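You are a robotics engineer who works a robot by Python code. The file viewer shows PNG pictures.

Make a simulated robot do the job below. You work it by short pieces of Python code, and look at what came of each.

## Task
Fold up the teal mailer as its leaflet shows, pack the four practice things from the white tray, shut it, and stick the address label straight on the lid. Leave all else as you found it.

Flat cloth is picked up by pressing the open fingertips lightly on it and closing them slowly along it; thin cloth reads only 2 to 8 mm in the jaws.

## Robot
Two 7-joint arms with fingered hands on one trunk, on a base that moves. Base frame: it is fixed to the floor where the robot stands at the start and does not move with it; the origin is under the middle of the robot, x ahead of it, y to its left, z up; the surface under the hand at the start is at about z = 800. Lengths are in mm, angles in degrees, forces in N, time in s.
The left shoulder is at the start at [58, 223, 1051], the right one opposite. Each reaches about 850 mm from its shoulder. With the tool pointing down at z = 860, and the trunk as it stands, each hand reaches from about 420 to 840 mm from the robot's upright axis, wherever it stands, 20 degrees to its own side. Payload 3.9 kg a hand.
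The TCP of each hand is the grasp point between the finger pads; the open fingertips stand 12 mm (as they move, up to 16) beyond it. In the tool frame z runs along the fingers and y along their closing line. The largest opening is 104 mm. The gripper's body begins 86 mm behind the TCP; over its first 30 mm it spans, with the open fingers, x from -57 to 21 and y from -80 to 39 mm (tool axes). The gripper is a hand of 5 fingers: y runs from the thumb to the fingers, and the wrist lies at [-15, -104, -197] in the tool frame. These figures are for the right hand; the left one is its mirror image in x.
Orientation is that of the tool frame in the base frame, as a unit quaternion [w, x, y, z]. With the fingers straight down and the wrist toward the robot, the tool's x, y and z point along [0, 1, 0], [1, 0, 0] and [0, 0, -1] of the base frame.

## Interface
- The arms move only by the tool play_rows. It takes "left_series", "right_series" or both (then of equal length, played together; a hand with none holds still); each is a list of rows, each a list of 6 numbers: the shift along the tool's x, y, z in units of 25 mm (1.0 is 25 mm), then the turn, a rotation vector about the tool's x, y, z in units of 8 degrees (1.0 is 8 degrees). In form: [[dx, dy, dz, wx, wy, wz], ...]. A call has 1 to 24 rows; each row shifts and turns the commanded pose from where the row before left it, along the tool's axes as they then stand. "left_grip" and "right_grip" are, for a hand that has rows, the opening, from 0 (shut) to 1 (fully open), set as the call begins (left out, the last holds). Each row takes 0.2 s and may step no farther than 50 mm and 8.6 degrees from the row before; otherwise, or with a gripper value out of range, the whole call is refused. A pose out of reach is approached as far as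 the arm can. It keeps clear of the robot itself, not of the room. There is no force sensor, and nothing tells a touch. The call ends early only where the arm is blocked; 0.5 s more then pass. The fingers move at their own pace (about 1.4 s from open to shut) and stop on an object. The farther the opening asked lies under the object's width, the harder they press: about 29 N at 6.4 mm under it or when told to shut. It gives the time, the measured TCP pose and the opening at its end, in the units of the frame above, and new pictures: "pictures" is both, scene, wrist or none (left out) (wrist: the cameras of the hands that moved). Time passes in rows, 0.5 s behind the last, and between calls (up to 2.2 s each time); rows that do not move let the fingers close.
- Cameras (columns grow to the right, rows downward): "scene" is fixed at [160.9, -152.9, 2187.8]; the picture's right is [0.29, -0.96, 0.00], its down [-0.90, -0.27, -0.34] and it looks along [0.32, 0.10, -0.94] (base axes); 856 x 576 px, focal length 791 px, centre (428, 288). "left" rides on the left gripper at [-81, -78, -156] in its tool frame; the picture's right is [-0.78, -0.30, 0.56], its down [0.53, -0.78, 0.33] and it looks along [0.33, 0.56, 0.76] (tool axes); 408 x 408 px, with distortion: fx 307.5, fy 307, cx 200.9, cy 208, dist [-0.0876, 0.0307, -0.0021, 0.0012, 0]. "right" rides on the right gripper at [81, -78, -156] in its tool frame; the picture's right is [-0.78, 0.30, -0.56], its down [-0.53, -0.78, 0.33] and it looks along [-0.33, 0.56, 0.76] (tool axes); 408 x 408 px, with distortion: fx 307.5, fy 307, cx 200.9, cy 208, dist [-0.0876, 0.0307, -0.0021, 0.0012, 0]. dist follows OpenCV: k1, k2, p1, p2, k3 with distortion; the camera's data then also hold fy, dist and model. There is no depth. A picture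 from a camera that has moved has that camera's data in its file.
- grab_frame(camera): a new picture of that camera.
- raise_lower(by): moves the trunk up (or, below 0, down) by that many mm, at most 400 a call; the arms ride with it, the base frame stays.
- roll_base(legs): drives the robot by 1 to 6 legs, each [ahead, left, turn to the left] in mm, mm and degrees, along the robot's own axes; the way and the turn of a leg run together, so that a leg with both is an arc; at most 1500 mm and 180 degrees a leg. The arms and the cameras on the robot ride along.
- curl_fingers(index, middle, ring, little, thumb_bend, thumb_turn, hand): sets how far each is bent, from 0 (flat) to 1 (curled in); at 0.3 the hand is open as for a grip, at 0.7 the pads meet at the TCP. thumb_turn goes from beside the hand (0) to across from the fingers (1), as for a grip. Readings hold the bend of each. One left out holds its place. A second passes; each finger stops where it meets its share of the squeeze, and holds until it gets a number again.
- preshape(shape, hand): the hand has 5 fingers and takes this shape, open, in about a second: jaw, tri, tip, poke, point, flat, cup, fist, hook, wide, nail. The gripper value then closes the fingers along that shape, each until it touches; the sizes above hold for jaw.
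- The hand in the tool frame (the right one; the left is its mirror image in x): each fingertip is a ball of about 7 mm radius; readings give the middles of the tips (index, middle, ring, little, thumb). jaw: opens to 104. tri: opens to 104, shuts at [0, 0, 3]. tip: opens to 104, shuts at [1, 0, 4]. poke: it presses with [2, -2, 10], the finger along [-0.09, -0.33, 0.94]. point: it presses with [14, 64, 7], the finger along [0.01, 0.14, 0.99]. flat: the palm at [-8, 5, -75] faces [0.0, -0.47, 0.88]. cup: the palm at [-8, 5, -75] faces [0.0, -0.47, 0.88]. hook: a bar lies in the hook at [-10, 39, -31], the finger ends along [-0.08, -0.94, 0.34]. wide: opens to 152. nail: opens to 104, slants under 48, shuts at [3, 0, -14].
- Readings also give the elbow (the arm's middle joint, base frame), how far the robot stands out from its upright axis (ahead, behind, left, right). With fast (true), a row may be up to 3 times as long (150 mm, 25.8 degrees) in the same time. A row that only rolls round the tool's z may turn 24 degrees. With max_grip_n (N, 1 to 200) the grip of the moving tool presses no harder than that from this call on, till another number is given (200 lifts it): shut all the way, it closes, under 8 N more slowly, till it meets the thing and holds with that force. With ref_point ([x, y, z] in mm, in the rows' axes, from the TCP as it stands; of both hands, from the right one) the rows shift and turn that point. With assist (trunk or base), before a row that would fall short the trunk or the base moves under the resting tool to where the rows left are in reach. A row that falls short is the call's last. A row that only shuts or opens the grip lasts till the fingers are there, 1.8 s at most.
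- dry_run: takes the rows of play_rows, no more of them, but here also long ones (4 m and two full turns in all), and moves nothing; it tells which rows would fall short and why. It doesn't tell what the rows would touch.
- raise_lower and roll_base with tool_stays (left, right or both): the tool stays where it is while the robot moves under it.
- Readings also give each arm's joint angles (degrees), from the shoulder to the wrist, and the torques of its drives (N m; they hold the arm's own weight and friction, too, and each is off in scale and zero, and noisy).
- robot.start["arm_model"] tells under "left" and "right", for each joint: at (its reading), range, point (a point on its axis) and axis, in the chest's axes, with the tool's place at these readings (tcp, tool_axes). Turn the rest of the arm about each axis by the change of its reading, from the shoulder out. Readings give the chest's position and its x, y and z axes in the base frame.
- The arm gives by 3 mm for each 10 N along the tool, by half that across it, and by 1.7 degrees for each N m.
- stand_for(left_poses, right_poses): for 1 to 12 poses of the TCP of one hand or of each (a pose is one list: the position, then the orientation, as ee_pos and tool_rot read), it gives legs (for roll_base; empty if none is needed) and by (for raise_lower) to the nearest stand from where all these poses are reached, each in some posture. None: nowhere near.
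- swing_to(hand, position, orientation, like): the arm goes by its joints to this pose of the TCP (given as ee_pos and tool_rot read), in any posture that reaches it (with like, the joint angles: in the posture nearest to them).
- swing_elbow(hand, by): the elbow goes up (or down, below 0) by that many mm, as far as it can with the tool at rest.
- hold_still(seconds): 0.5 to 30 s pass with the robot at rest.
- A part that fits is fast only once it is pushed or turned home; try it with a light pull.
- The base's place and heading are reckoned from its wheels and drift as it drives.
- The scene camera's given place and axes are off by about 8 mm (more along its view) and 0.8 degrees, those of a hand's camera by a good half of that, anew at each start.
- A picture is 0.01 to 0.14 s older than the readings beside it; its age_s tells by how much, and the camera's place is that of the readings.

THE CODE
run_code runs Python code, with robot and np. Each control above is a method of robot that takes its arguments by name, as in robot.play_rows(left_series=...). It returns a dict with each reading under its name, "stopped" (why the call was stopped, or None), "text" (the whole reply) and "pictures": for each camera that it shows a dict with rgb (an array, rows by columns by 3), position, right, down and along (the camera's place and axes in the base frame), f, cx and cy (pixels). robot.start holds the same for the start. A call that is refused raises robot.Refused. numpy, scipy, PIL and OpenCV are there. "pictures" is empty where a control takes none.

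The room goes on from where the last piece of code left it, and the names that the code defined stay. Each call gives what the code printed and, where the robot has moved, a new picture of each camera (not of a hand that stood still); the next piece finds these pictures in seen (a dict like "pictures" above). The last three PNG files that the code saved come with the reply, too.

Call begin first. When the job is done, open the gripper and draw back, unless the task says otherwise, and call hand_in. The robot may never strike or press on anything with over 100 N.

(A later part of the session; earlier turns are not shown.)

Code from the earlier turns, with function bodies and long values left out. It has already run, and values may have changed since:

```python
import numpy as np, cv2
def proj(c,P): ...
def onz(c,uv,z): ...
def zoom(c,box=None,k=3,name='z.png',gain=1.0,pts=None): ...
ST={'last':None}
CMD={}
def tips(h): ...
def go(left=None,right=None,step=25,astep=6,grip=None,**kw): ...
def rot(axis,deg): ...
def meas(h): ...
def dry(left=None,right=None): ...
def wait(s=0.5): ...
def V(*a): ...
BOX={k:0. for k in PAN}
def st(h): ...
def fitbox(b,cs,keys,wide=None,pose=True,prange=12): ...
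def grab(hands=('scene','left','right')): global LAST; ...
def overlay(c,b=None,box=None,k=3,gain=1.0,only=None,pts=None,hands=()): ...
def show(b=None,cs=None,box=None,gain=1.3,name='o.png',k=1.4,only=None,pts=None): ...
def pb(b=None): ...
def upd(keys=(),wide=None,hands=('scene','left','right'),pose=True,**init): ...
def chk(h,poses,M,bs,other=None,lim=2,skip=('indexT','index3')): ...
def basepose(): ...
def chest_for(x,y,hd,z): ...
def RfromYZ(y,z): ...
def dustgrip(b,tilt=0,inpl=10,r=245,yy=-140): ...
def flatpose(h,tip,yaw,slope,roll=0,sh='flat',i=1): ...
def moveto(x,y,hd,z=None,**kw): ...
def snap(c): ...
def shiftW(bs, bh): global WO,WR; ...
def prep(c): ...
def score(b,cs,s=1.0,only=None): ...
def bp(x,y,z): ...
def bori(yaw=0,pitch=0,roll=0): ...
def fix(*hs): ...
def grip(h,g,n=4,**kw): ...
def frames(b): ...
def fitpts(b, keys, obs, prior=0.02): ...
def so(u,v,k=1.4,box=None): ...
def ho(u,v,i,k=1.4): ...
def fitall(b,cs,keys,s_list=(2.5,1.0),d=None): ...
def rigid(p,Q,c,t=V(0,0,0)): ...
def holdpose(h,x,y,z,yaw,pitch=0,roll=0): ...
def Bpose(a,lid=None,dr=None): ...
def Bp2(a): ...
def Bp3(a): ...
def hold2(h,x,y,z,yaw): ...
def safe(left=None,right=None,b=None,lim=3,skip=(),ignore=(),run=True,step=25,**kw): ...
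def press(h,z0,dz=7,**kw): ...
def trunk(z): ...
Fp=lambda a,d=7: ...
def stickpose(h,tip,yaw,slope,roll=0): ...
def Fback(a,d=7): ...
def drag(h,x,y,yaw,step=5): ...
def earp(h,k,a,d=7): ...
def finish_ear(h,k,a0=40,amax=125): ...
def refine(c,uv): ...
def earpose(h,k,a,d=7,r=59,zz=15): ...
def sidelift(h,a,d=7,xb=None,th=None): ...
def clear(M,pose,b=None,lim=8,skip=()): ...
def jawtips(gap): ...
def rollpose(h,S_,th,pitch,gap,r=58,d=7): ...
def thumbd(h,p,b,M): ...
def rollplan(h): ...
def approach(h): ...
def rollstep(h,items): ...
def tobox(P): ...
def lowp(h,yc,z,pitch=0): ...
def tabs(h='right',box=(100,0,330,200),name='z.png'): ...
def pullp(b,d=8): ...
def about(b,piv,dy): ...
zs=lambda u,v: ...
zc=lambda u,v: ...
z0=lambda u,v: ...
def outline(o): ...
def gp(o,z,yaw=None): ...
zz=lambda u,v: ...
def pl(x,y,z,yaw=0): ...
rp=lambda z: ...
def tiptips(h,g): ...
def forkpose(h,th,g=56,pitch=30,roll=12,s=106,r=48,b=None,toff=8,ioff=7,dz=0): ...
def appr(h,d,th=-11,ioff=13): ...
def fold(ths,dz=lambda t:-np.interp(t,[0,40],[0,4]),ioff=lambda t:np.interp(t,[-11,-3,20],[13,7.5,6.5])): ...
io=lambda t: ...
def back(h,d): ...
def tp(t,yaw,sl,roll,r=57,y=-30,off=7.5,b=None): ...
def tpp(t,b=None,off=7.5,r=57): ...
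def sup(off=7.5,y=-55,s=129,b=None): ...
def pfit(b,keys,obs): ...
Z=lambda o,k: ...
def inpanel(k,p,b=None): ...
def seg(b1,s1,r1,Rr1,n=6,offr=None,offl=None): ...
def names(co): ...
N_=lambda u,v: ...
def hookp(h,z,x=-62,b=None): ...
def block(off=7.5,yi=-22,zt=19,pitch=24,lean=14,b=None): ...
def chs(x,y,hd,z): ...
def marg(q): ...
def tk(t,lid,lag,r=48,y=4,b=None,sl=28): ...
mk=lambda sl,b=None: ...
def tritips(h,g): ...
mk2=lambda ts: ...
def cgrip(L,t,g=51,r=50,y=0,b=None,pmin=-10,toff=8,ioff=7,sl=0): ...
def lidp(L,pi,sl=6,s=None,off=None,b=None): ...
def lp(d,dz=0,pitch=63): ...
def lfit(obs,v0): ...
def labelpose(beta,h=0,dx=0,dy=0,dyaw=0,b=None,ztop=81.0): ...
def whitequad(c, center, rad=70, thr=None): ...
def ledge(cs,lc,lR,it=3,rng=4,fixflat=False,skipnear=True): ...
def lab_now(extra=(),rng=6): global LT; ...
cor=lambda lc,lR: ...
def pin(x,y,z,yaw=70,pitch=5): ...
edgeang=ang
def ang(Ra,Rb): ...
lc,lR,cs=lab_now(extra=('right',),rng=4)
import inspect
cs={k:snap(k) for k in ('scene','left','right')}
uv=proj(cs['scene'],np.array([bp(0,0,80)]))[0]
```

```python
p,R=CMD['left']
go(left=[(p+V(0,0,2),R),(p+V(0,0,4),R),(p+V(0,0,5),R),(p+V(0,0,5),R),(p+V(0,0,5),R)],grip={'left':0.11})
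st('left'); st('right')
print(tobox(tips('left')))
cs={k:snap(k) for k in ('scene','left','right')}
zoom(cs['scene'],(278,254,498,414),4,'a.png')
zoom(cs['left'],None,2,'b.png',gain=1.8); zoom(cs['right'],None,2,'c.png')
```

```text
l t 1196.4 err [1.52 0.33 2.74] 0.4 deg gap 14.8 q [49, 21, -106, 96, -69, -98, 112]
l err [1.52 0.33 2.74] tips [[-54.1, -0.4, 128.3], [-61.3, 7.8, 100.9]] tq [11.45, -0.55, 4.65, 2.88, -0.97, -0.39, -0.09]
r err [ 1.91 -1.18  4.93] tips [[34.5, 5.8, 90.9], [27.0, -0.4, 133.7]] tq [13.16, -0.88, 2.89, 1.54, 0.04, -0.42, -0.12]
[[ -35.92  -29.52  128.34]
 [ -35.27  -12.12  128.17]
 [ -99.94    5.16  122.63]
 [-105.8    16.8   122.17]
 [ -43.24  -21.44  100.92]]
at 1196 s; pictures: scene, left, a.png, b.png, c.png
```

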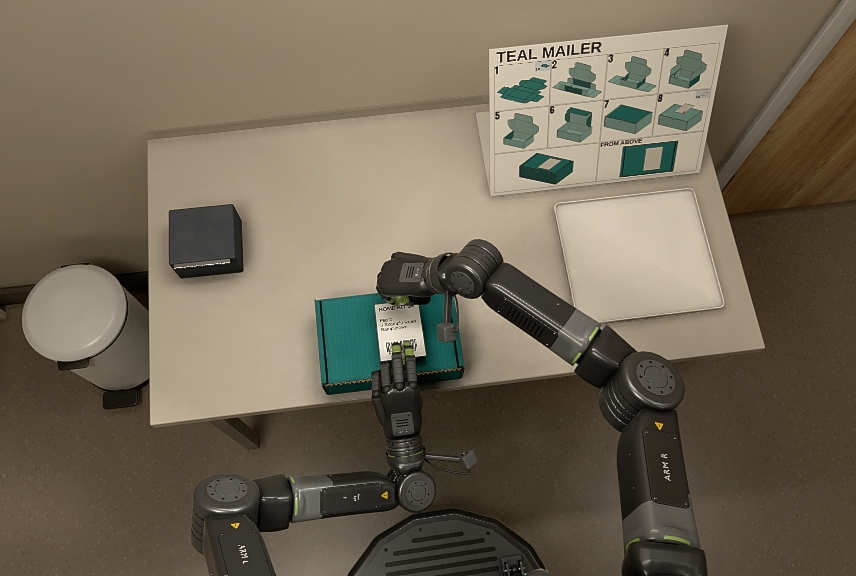

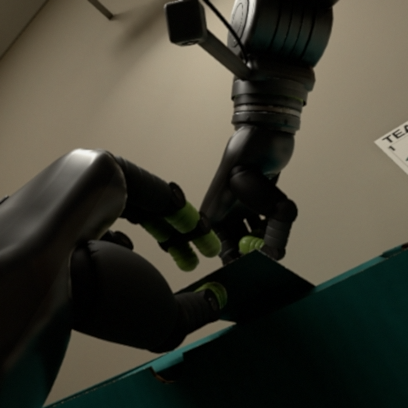

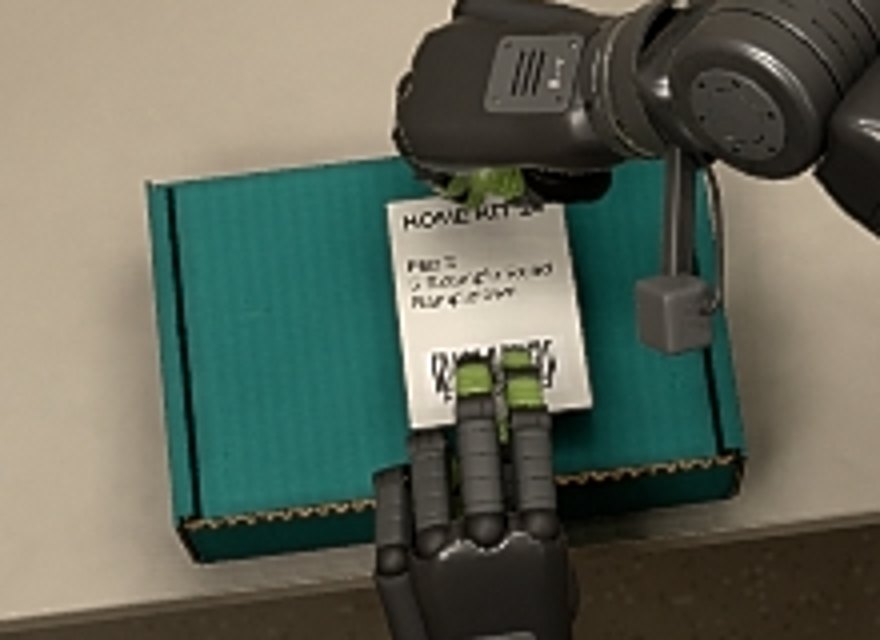

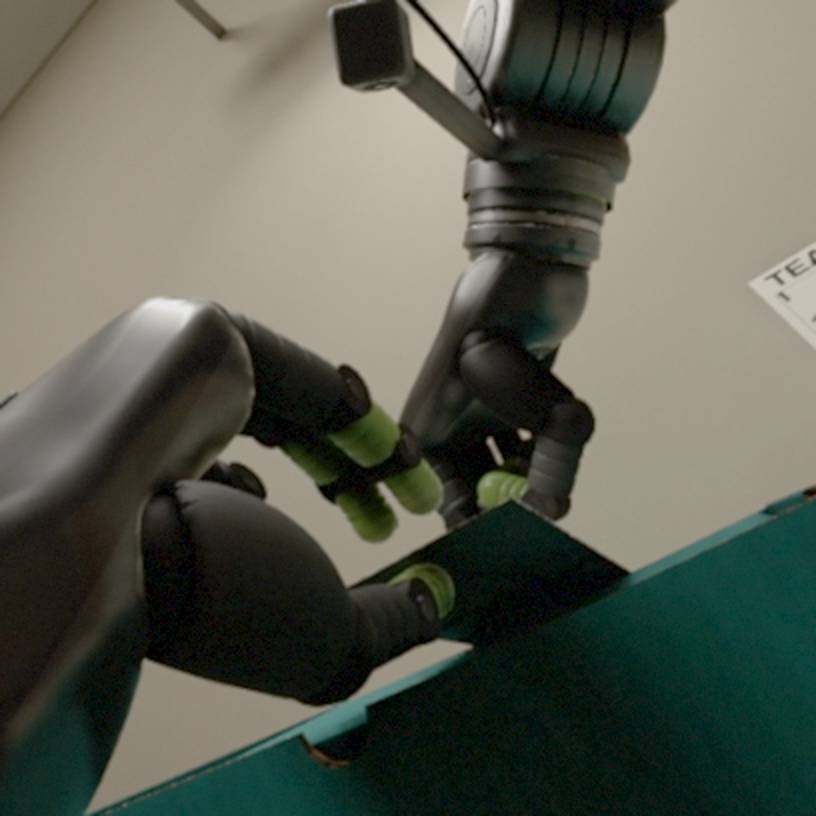

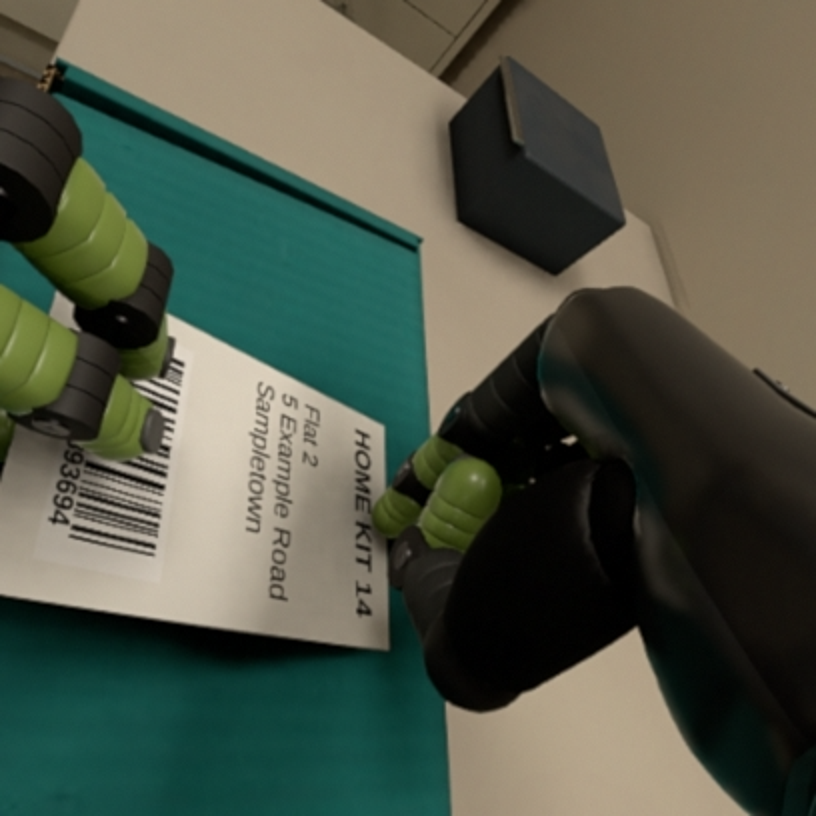

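```python
p,R=CMD['left']
d=-rot([0,0,1],BOX['yaw'])@V(1,0,0)
print(dry(left=[(p+d*25,R),(p+d*50+V(0,0,10),R)]))
go(left=[(p+d*k,R) for k in (2,4,6,8,10)]+[(p+d*10,R)])
st('left'); st('right')
print(tobox(tips('left')))
cs={k:snap(k) for k in ('scene','left','right')}
zoom(cs['scene'],(278,254,498,414),4,'a.png')
zoom(cs['left'],None,2,'b.png',gain=1.8); zoom(cs['right'],None,2,'c.png')
```

```text
every row is in reach
left fingertips at the last pose, as now bent (base frame): [[433.0, -44.0, 937.0], [426.0, -27.0, 936.0], [360.0, -39.0, 931.0], [351.0, -31.0, 931.0], [423.0, -39.0, 910.0]]
{'stopped': None, 'text': 'every row is in reach\nleft fingertips at the last pose, as now bent (base frame): [[433.0, -44.0, 937.0], [426.0, -27.0, 936.0], [360.0, -39.0, 931.0], [351.0, -31.0, 931.0], [423.0, -39.0, 910.0]]', 'every row is in reach': '', 'left fingertips at the last pose, as now bent (base frame)': [[433.0, -44.0, 937.0], [426.0, -27.0, 936.0], [360.0, -39.0, 931.0], [351.0, -31.0, 931.0], [423.0, -39.0, 910.0]], 'pictures': {}}
l t 1198.2 err [2.11 0.59 0.74] 0.4 deg gap 11.1 q [46, 22, -104, 97, -72, -97, 110]
l err [2.11 0.59 0.74] tips [[-63.5, 0.0, 126.3], [-69.5, 9.4, 101.1]] tq [11.82, 0.26, 4.56, 3.06, -0.95, -0.38, -0.11]
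r err [2.82 0.27 4.33] tips [[34.0, 5.8, 89.6], [27.9, 1.0, 133.1]] tq [12.77, -0.8, 2.59, 1.82, -0.14, -0.39, -0.12]
[[ -45.3   -29.23  126.33]
 [ -44.72  -11.83  126.18]
 [-107.74    5.37  120.04]
 [-113.82   16.9   119.73]
 [ -51.52  -20.01  101.09]]
at 1198 s; pictures: scene, left, a.png, b.png, c.png
```

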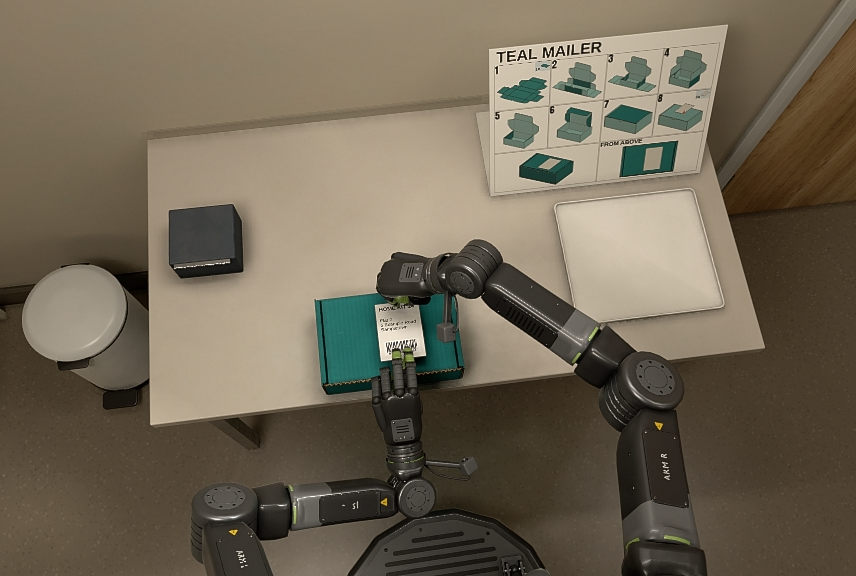

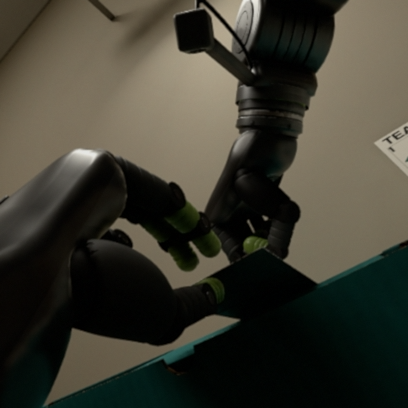

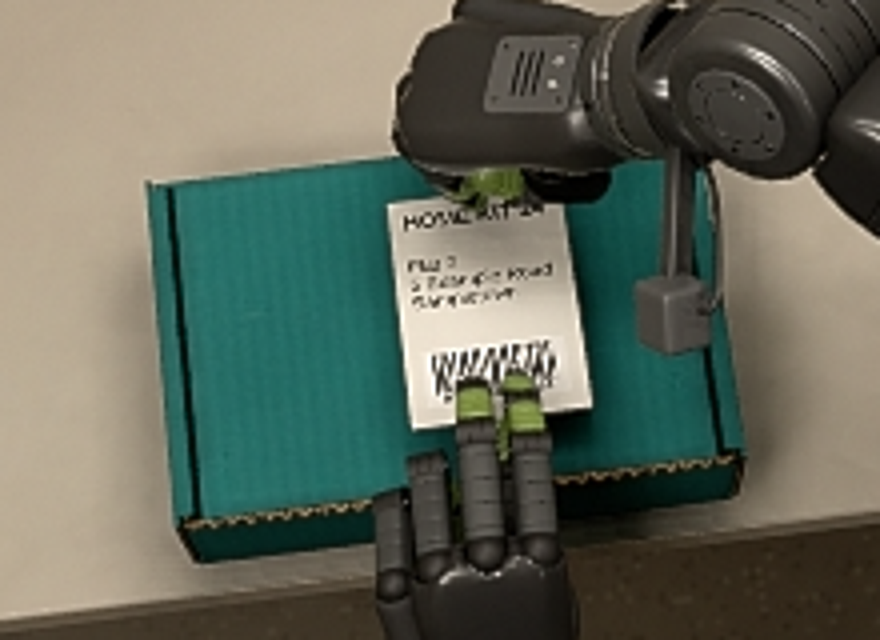

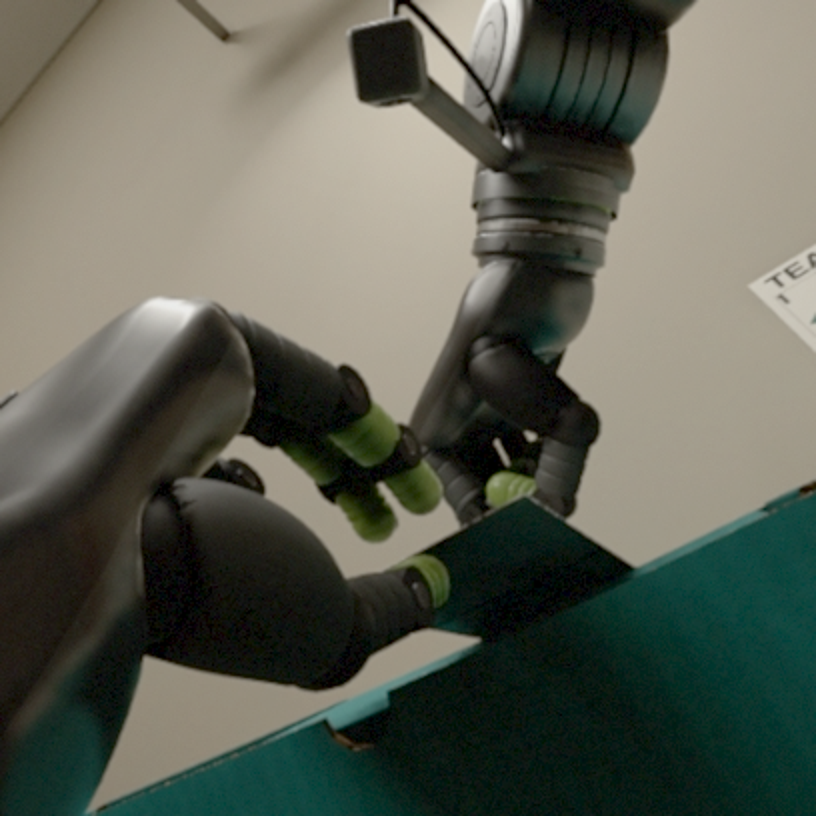

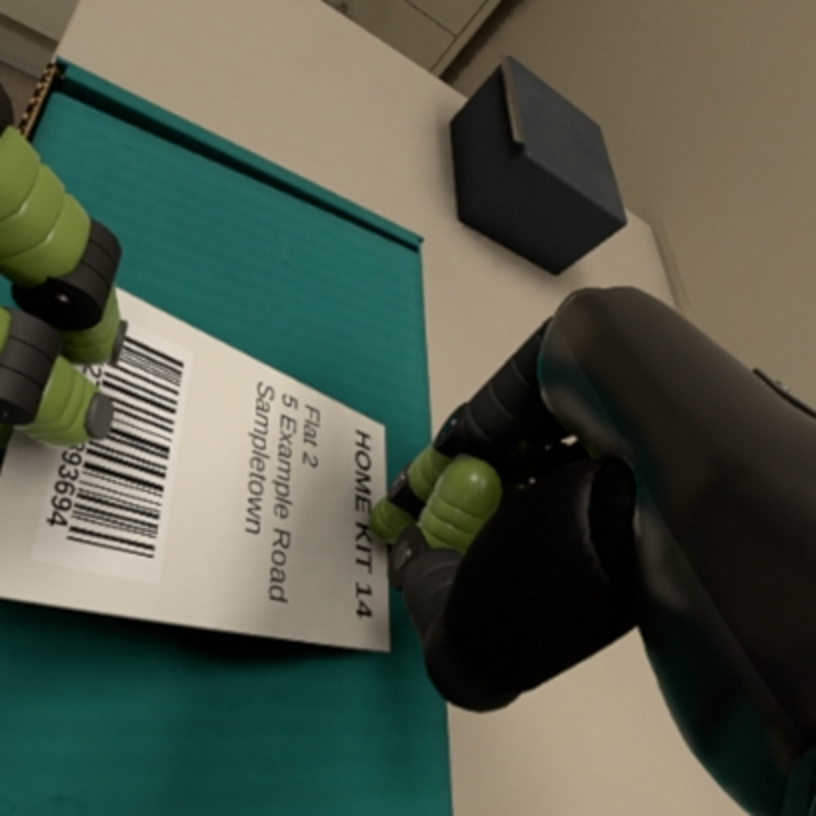

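```python
p,R=CMD['left']
go(left=[(p+d*k,R) for k in (2,4,6,8,10,12,14,16,19,22)]+[(p+d*22,R)])
st('left'); st('right')
print(tobox(tips('left')))
cs={k:snap(k) for k in ('scene','left','right')}
zoom(cs['scene'],(278,254,498,414),4,'a.png')
zoom(cs['left'],None,2,'b.png',gain=1.8); zoom(cs['right'],None,2,'c.png')
```

```text
l t 1200.6 err [1.56 0.17 0.84] 0.4 deg gap 11.3 q [43, 23, -103, 100, -75, -98, 108]
l err [1.56 0.17 0.84] tips [[-86.0, 0.1, 126.4], [-92.6, 8.4, 101.1]] tq [10.57, 0.37, 4.44, 2.92, -0.91, -0.17, -0.07]
r err [ 2.5  -1.34  2.93] tips [[32.3, 0.7, 89.3], [27.8, -0.5, 131.7]] tq [14.7, 0.02, 4.83, 2.4, 0.21, 0.31, -0.14]
[[ -67.84  -29.66  126.43]
 [ -67.26  -12.26  126.28]
 [-130.28    4.94  120.14]
 [-136.36   16.47  119.83]
 [ -74.6   -21.44  101.14]]
at 1201 s; pictures: scene, left, a.png, b.png, c.png
```

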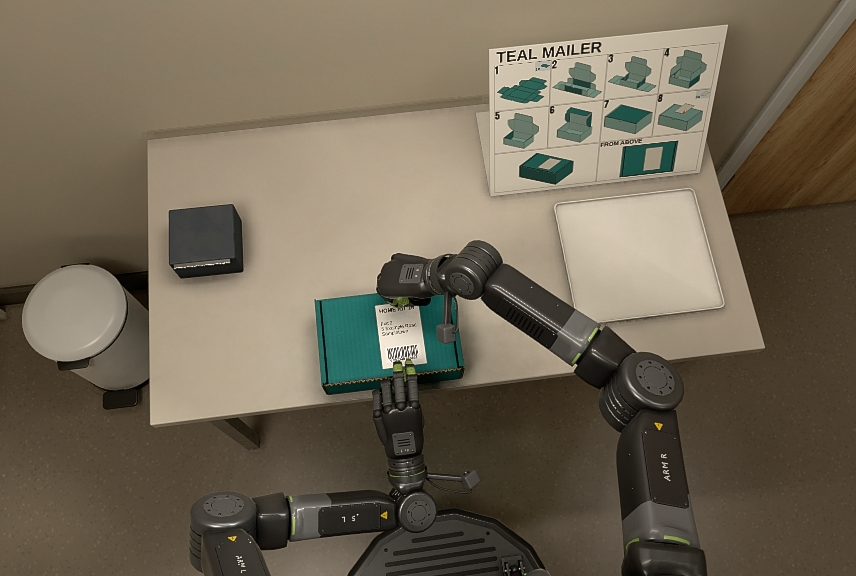

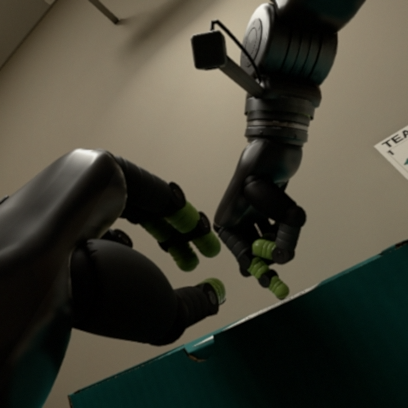

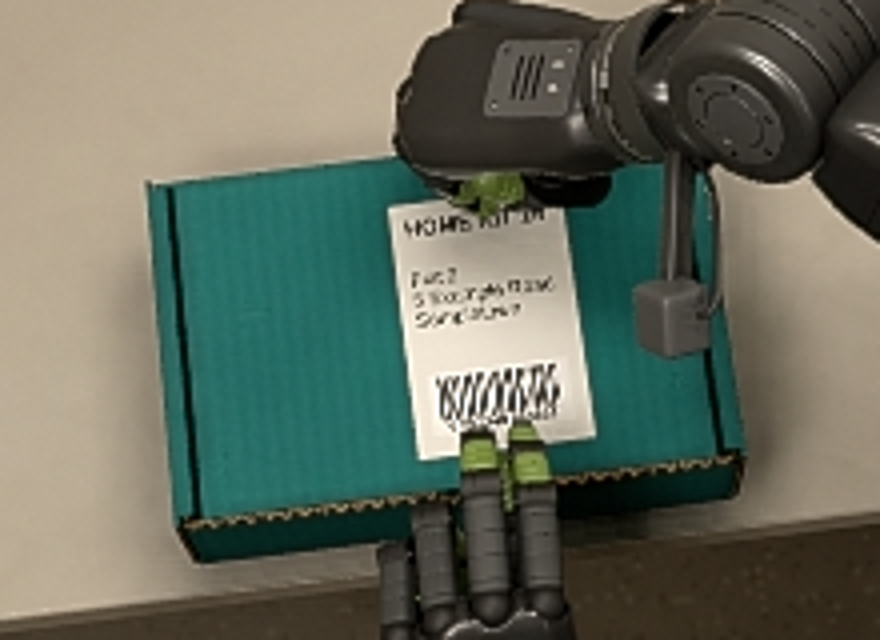

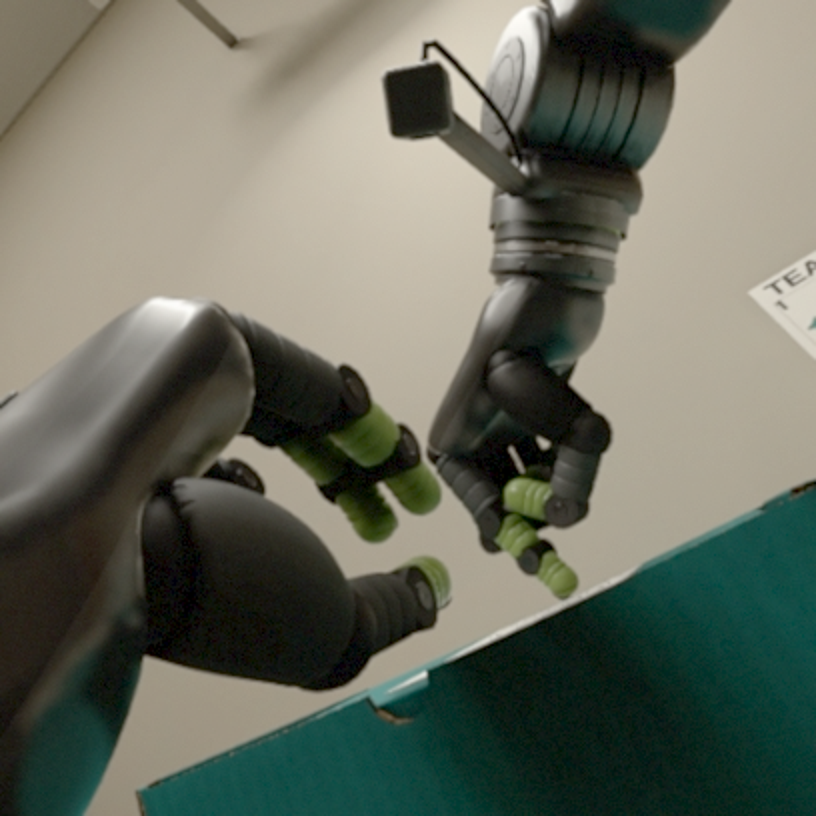

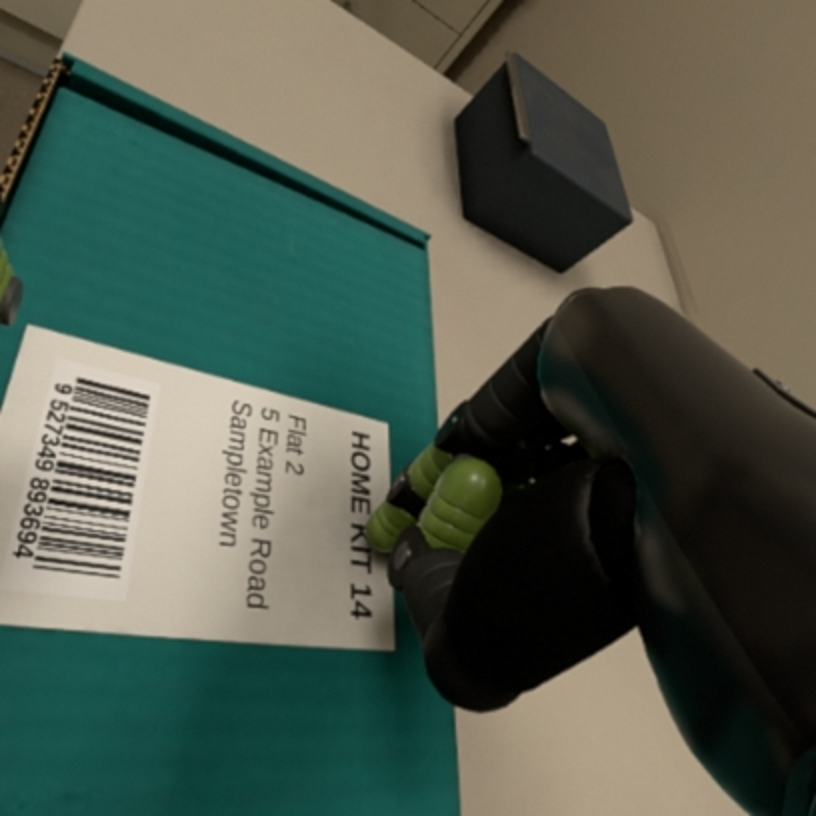

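```python
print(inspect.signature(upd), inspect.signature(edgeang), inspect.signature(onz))
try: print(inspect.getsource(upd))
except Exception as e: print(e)
lc0=bp(0,-20,81); lR0=rot([0,0,1],BOX['yaw'])
for cams in (['scene'],['right'],['scene','right']):
    a,b_=ledge([cs[k] for k in cams],lc0,lR0,fixflat=True,rng=6,it=4)
    print(cams,tobox(cor(a,b_)).round(1).tolist())
lc,lR=a,b_
```

```text
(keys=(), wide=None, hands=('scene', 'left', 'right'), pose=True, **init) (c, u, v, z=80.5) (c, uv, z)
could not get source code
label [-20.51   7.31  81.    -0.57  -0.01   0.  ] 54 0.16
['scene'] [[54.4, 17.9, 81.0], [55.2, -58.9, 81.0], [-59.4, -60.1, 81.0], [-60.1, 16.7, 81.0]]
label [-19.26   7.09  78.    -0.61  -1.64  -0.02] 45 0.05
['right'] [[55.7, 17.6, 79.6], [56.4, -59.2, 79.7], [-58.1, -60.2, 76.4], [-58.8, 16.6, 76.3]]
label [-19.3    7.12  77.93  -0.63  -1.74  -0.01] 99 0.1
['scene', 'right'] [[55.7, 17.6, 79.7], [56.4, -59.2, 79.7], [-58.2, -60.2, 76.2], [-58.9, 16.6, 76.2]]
at 1201 s; pictures: none, as the robot has not moved
```

```python
p,R=CMD['left']
path=[(p+V(-5,0,25),R),(p+V(-10,40,60),R),(p+V(-10,200,80),R)]
r=dry(left=path)
try: print(safe(left=path))
except Exception as e: print('safe',e)
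```

```text
every row is in reach
left fingertips at the last pose, as now bent (base frame): [[355.0, 141.0, 1006.0], [348.0, 157.0, 1006.0], [284.0, 146.0, 1000.0], [274.0, 154.0, 1000.0], [346.0, 145.0, 981.0]]
l t 1204.3 err [ 1.86  0.13 -0.06] 0.4 deg gap 11.3 q [50, 62, -104, 125, -76, -90, 121]
{'stopped': None, 'text': "time: 1204.3\nleft_ee_pos: [346.2, 146.3, 994.5]\nleft_tool_rot: [0.352, 0.419, 0.66, 0.515]\nleft_finger_gap: 11.3\nleft_shape: tri\nleft_bend: [0.66, 0.66, 0.95, 0.96, 0.66, 1.0]\nleft_fingertips: [[-9.2, 11.9, 3.9], [8.2, 12.4, 4.3], [25.3, -7.0, -56.0], [36.8, -8.3, -62.0], [-0.5, -12.7, 2.2]]\nleft_joint angles: [49.9, 62.1, -103.6, 124.7, -76.3, -89.5, 120.8]\nleft_joint torques: [8.58, 5.02, 4.45, 2.8, -0.81, -0.39, -0.06]\nleft_elbow: [-27.8, 271.2, 1081.9]\nright_ee_pos: [557.8, 18.8, 892.0]\nright_tool_rot: [-0.001, -0.038, 0.998, 0.045]\nright_finger_gap: 0.0\nright_shape: poke\nright_bend: [0.71, 0.93, 0.95, 0.96, 1.0, 1.0]\nright_fingertips: [[1.8, 2.5, 3.2], [-8.6, -3.5, -47.3], [-25.1, -6.8, -55.0], [-37.2, -7.9, -62.7], [6.3, -2.8, -40.7]]\nright_joint angles: [68.9, 16.0, -72.0, 65.5, 85.5, -52.9, -30.3]\nright_joint torques: [14.26, -0.43, 3.58, 2.08, -0.06, 0.21, -0.08]\nright_elbow: [465.1, -379.6, 1080.6]\nleft joints allow a turn about the tool's z of: [90.0, -180.0]\ntrunk travel left (down, up): [-314.0, 77.0]\nrobot x, y, heading: [51.2, -242.6, 24.7]\nstands out: [632.0, 359.0, 574.0, 371.0]\nchest position: [33.1, -252.9, 1200.7]\nchest axes: [[0.9072, 0.42, -0.0239], [-0.4202, 0.9075, -0.0011], [0.0212, 0.0111, 0.9997]]", 'time': 1204.3, 'left_ee_pos': [346.2, 146.3, 994.5], 'left_tool_rot': [0.352, 0.419, 0.66, 0.515], 'left_finger_gap': 11.3, 'left_shape': 'tri', 'left_bend': [0.66, 0.66, 0.95, 0.96, 0.66, 1.0], 'left_fingertips':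 [[-9.2, 11.9, 3.9], [8.2, 12.4, 4.3], [25.3, -7.0, -56.0], [36.8, -8.3, -62.0], [-0.5, -12.7, 2.2]], 'left_joint angles': [49.9, 62.1, -103.6, 124.7, -76.3, -89.5, 120.8], 'left_joint torques': [8.58, 5.02, 4.45, 2.8, -0.81, -0.39, -0.06], 'left_elbow': [-27.8, 271.2, 1081.9], 'right_ee_pos': [557.8, 18.8, 892.0], 'right_tool_rot': [-0.001, -0.038, 0.998, 0.045], 'right_finger_gap': 0.0, 'right_shape': 'poke', 'right_bend': [0.71, 0.93, 0.95, 0.96, 1.0, 1.0], 'right_fingertips': [[1.8, 2.5, 3.2], [-8.6, -3.5, -47.3], [-25.1, -6.8, -55.0], [-37.2, -7.9, -62.7], [6.3, -2.8, -40.7]], 'right_joint angles': [68.9, 16.0, -72.0, 65.5, 85.5, -52.9, -30.3], 'right_joint torques': [14.26, -0.43, 3.58, 2.08, -0.06, 0.21, -0.08], 'right_elbow': [465.1, -379.6, 1080.6], "left joints allow a turn about the tool's z of": [90.0, -180.0], 'trunk travel left (down, up)': [-314.0, 77.0], 'robot x, y, heading': [51.2, -242.6, 24.7], 'stands out': [632.0, 359.0, 574.0, 371.0], 'chest position': [33.1, -252.9, 1200.7], 'chest axes': [[0.9072, 0.42, -0.0239], [-0.4202, 0.9075, -0.0011], [0.0212, 0.0111, 0.9997]], 'pictures': {}}
at 1204 s; pictures: scene, left
```

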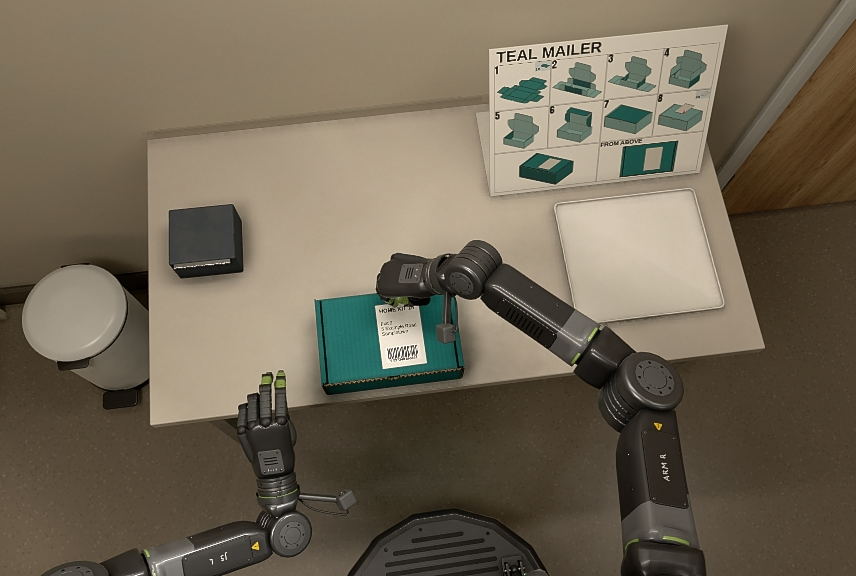

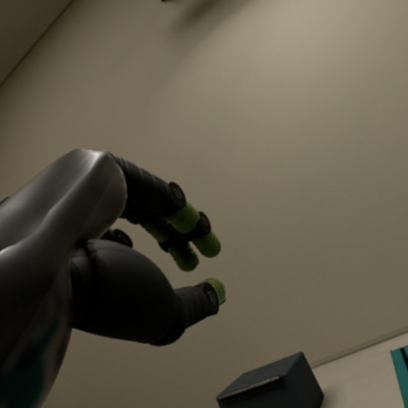

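```python
go(right=[pin(49.5,-21.5,90),pin(49.5,-21.5,100)],step=6)
st('right')
c1=snap('right'); a,b_=ledge([snap('scene'),c1],lc,lR,fixflat=True,rng=5,it=3); print(tobox(cor(a,b_)).round(1).tolist())
go(right=[pin(0,-21,100),pin(0,-21,92)],step=12)
for z in (88,86,84,82):
    go(right=[pin(0,-21,z)]*2); st('right'); print('  tip',tobox(tips('right')[0]).round(1))
cs={k:snap(k) for k in ('scene','right')}
a,b_=ledge([cs['scene'],cs['right']],lc,lR,fixflat=True,rng=5,it=3); print(tobox(cor(a,b_)).round(1).tolist())
zoom(cs['scene'],(278,254,498,414),4,'a.png'); zoom(cs['right'],None,2,'c.png')
```

```text
r t 1206.1 err [ 1.5  -0.65  0.73] 0.4 deg gap 0.0 q [70, 17, -72, 67, 85, -54, -29]
r err [ 1.5  -0.65  0.73] tips [[33.0, 4.2, 101.0], [26.8, 0.4, 144.5]] tq [16.35, 0.22, 6.17, 3.08, 0.46, 0.69, -0.06]
label [-19.33   5.35  77.99  -0.75  -2.46   0.02] 101 0.22
[[55.7, 15.8, 80.5], [56.3, -61.0, 80.4], [-58.2, -61.8, 75.5], [-58.8, 15.0, 75.5]]
r t 1207.8 err [-0.27 -0.63  0.93] 0.4 deg gap 0.0 q [68, 22, -75, 82, 79, -52, -17]
r t 1208.4 err [ 0.48 -2.31  1.63] 0.4 deg gap 0.0 q [67, 22, -75, 82, 79, -51, -18]
r err [ 0.48 -2.31  1.63] tips [[-17.5, 4.0, 89.9], [-23.7, 0.2, 133.4]] tq [15.82, 0.64, 6.31, 2.79, 0.24, 0.8, -0.1]
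  tip [  0.6 -24.3  89.9]
r t 1208.9 err [-0.33 -2.15  1.33] 0.4 deg gap 0.0 q [67, 22, -75, 82, 79, -51, -18]
r err [-0.33 -2.15  1.33] tips [[-18.3, 4.2, 87.6], [-24.5, 0.3, 131.1]] tq [15.4, 0.11, 5.8, 3.18, 0.11, 0.72, 0.07]
  tip [ -0.2 -24.2  87.6]
r t 1209.8 err [ 0.55 -1.46  1.83] 0.4 deg gap 0.0 q [67, 22, -75, 81, 79, -51, -18]
r err [ 0.55 -1.46  1.83] tips [[-18.6, 5.5, 86.3], [-23.8, 1.1, 129.6]] tq [14.82, -0.23, 5.02, 2.79, 0.19, 0.45, 0.02]
  tip [ -0.5 -22.9  86.3]
r t 1210.8 err [ 0.33 -1.47  3.83] 0.3 deg gap 0.0 q [67, 22, -75, 81, 79, -51, -18]
r err [ 0.33 -1.47  3.83] tips [[-17.5, 4.9, 86.3], [-24.0, 0.9, 129.6]] tq [13.61, 0.22, 3.89, 2.12, -0.14, 0.25, -0.14]
  tip [  0.6 -23.5  86.3]
label [-19.41   7.08  77.96  -0.58  -1.74   0.04] 80 0.16
[[55.5, 17.7, 79.7], [56.3, -59.1, 79.7], [-58.2, -60.3, 76.2], [-59.0, 16.5, 76.2]]
at 1211 s; pictures: scene, right, a.png, c.png
```

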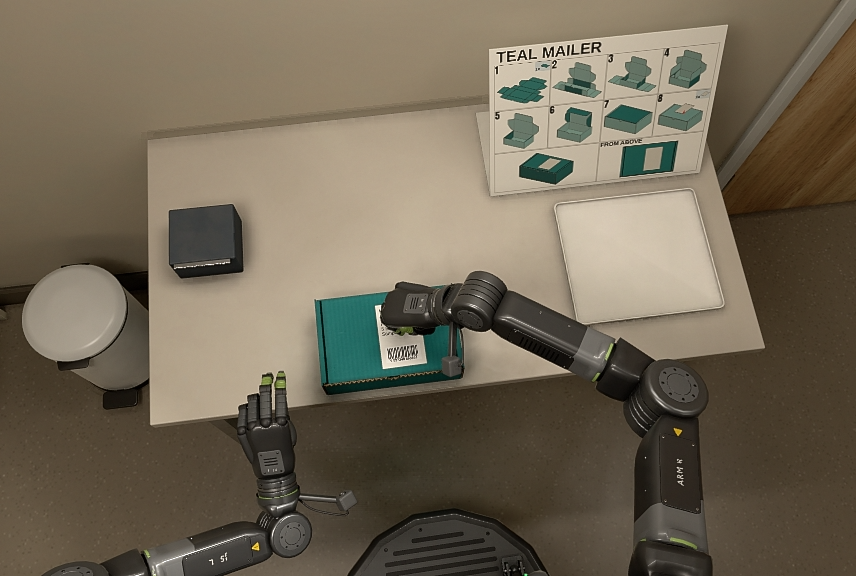

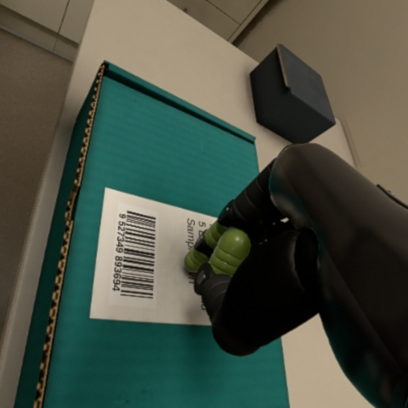

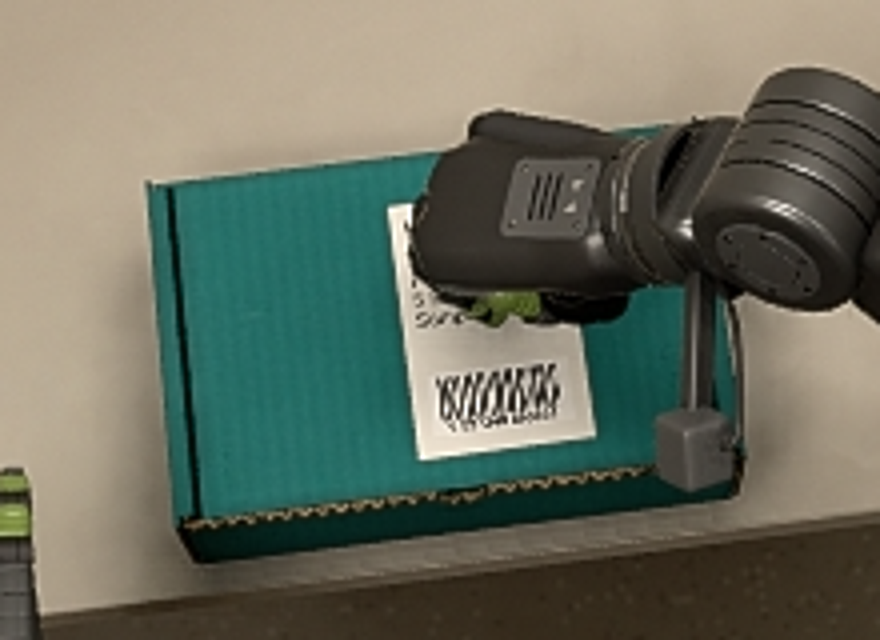

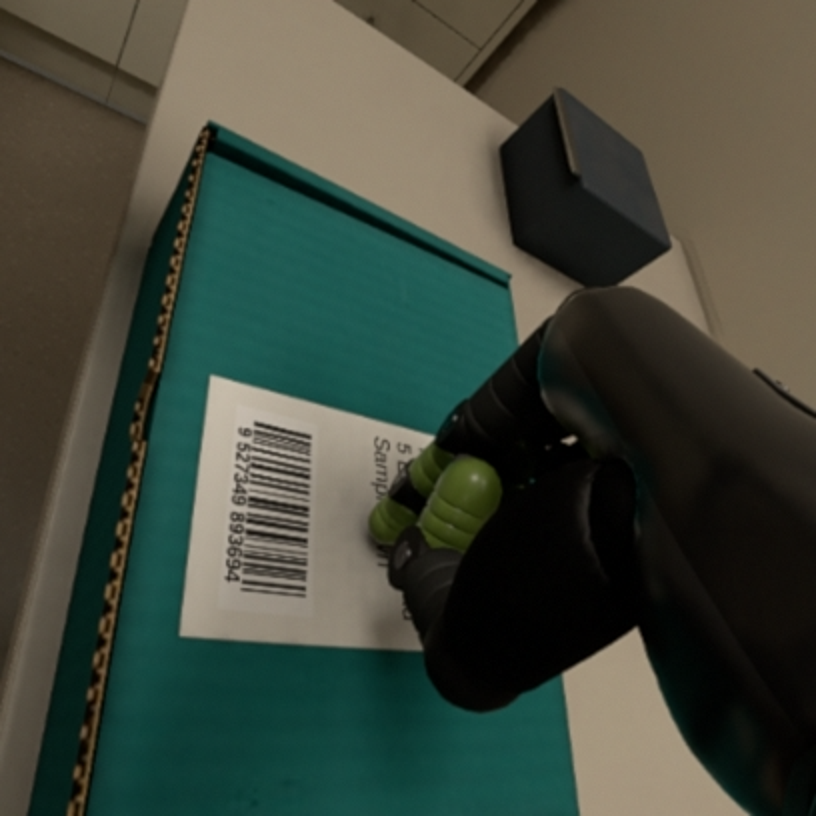

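```python
go(right=[pin(0,-21,80.5),pin(0,-21,79.5)]+[pin(0,-21,79.5)]*4); st('right'); print('  tip',tobox(tips('right')[0]).round(1))
def zc(x): return 86.3+0.03*x
def dab(x,y,over=6.5,prev=[0,-21]):
    x0,y0=prev
    go(right=[pin(x0,y0,zc(x0)+2),pin(x0,y0,97),pin(x,y+1.5,97),pin(x,y+1.5,zc(x)+3),pin(x,y+1.5,zc(x)),pin(x,y+1.5,zc(x)-3),pin(x,y+1.5,zc(x)-over)]+[pin(x,y+1.5,zc(x)-over)]*3,step=14,verbose=False)
    prev[:]=[x,y+1.5]
    print((x,y),'tip',tobox(tips('right')[0]).round(1),'err',(meas('right')[0]-CMD['right'][0]).round(1),ST['last']['right_joint torques'][:4],ST['last']['stopped'])
for x,y in ((22,-21),(22,5),(44,5),(44,-21),(44,-47),(22,-47),(-1,-47)):
    dab(x,y)
cs={k:snap(k) for k in ('scene','right')}
a,b_=ledge([cs['scene'],cs['right']],lc,lR,fixflat=True,rng=5,it=3); print(tobox(cor(a,b_)).round(1).tolist())
zoom(cs['scene'],(278,254,498,414),4,'a.png'); zoom(cs['right'],None,2,'c.png')
```

```text
r t 1212.5 err [ 0.2  -1.74  6.33] 0.3 deg gap 0.0 q [67, 22, -75, 81, 79, -51, -18]
r err [ 0.2  -1.74  6.33] tips [[-17.2, 5.9, 86.5], [-24.1, 0.6, 129.6]] tq [12.29, -0.62, 3.44, 1.99, -0.25, 0.36, -0.13]
  tip [  0.9 -22.5  86.5]
(22, -21) tip [ 23.1 -20.8  86. ] err [ 2.8 -0.7  5.6] [12.35, 0.03, 3.11, 1.7] None
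(22, 5) tip [22.4  3.9 87.4] err [ 1.1 -1.7  5.6] [13.22, -0.96, 3.83, 2.38] None
(44, 5) tip [45.   6.1 87.5] err [1.6 0.3 6.3] [13.53, -1.39, 2.76, 2.42] None
(44, -21) tip [ 42.6 -18.9  87.7] err [0.3 0.8 5.5] [13.29, 0.84, 3.23, 1.08] None
(44, -47) tip [ 42.7 -48.3  88. ] err [-0.  -1.1  5.4] [13.98, 0.0, 3.98, 2.41] None
(22, -47) tip [ 24.2 -47.5  87. ] err [ 2.8 -1.6  6. ] [11.28, -0.08, 3.06, 2.74] None
(-1, -47) tip [  1.4 -46.7  87.8] err [ 1.9 -1.2  7.4] [10.91, 1.3, 2.6, 2.18] None
label [-19.25   7.01  77.93  -0.46  -1.75   0.03] 93 0.13
[[55.6, 17.7, 79.7], [56.5, -59.1, 79.7], [-58.0, -60.5, 76.2], [-58.9, 16.3, 76.2]]
at 1231 s; pictures: scene, right, a.png, c.png
```

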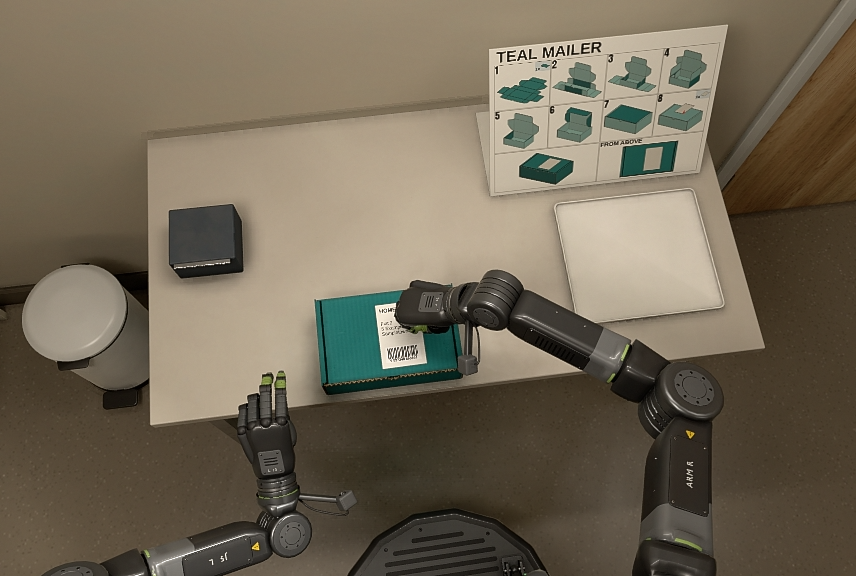

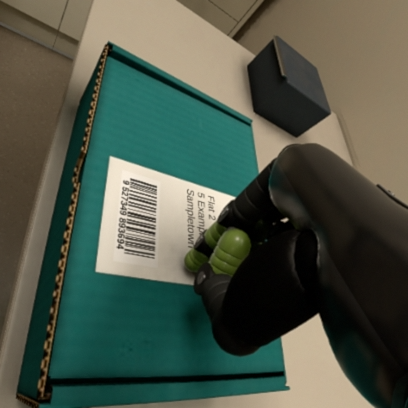

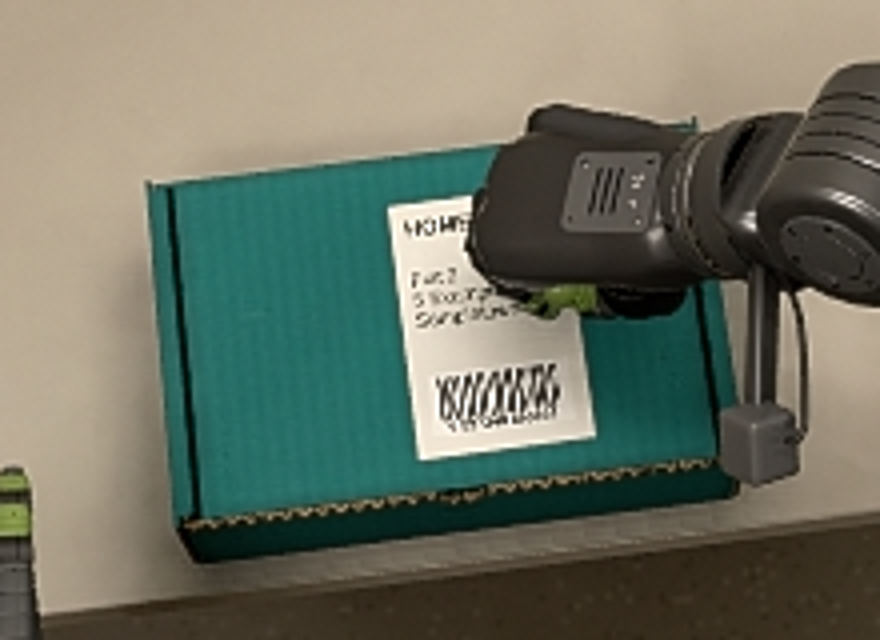

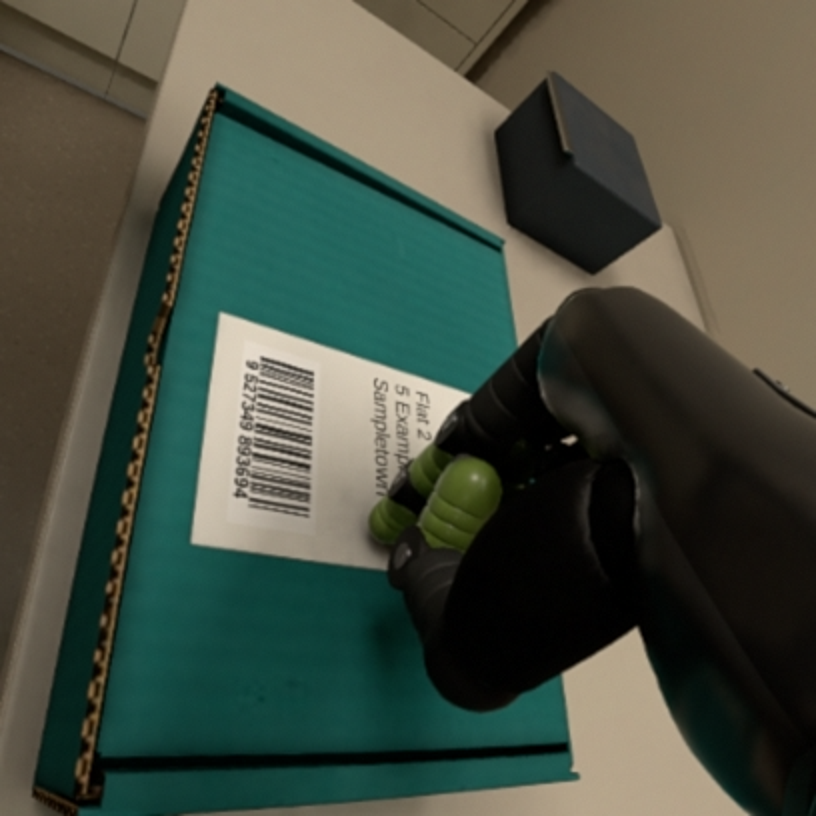

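```python
dry(right=[pin(-47,-47,97),pin(-47,5,80)])
for x,y in ((-24,-47),(-46,-47),(-46,-21),(-24,-21),(-46,5),(-24,5),(-1,5),(-1,-21)):
    dab(x,y)
go(right=[pin(-1,-19.5,89),pin(-1,-19.5,105)],step=8)
cs={k:snap(k) for k in ('scene','right')}
a,b_=ledge([cs['scene'],cs['right']],lc,lR,fixflat=True,rng=5,it=3); print(tobox(cor(a,b_)).round(1).tolist())
zoom(cs['scene'],(278,254,498,414),4,'a.png'); zoom(cs['right'],None,2,'c.png')
```

```text
every row is in reach
right fingertips at the last pose, as now bent (base frame): [[456.0, 2.0, 881.0], [468.0, -5.0, 931.0], [484.0, -8.0, 938.0], [496.0, -8.0, 945.0], [453.0, -5.0, 925.0]]
(-24, -47) tip [-24.  -49.5  86.5] err [ 1.3 -1.9  5.7] [11.19, 1.91, 3.41, 2.25] None
(-46, -47) tip [-47.6 -48.1  85.2] err [-0.3 -2.   5.8] [10.79, 1.07, 3.52, 1.69] None
(-46, -21) tip [-46.4 -23.3  85. ] err [ 0.8 -1.8  5.5] [11.15, -0.03, 3.7, 2.55] None
(-24, -21) tip [-24.4 -23.1  85.3] err [ 0.8 -1.7  5.2] [11.66, 0.71, 3.64, 1.93] None
(-46, 5) tip [-46.7   1.6  85.5] err [ 0.5 -2.9  6. ] [11.62, 0.54, 3.87, 2.16] None
(-24, 5) tip [-24.2   4.9  84.9] err [ 1.2 -0.6  5.6] [11.3, -0.14, 3.17, 2.7] None
(-1, 5) tip [-4.3  0.8 87.2] err [-1.5 -3.6  5.4] [12.27, -0.08, 3.24, 2.0] None
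(-1, -21) tip [ -3.3 -21.9  87.1] err [-0.4 -0.3  5.3] [12.46, 1.13, 3.36, 1.98] None
r t 1251.1 err [-1.11 -3.4  -0.37] 0.4 deg gap 0.0 q [69, 23, -75, 83, 80, -52, -16]
label [-19.7    6.61  77.95  -0.57  -1.76   0.02] 89 0.16
[[55.2, 17.2, 79.7], [56.0, -59.6, 79.7], [-58.5, -60.8, 76.2], [-59.3, 16.0, 76.2]]
at 1251 s; pictures: scene, right, a.png, c.png
```

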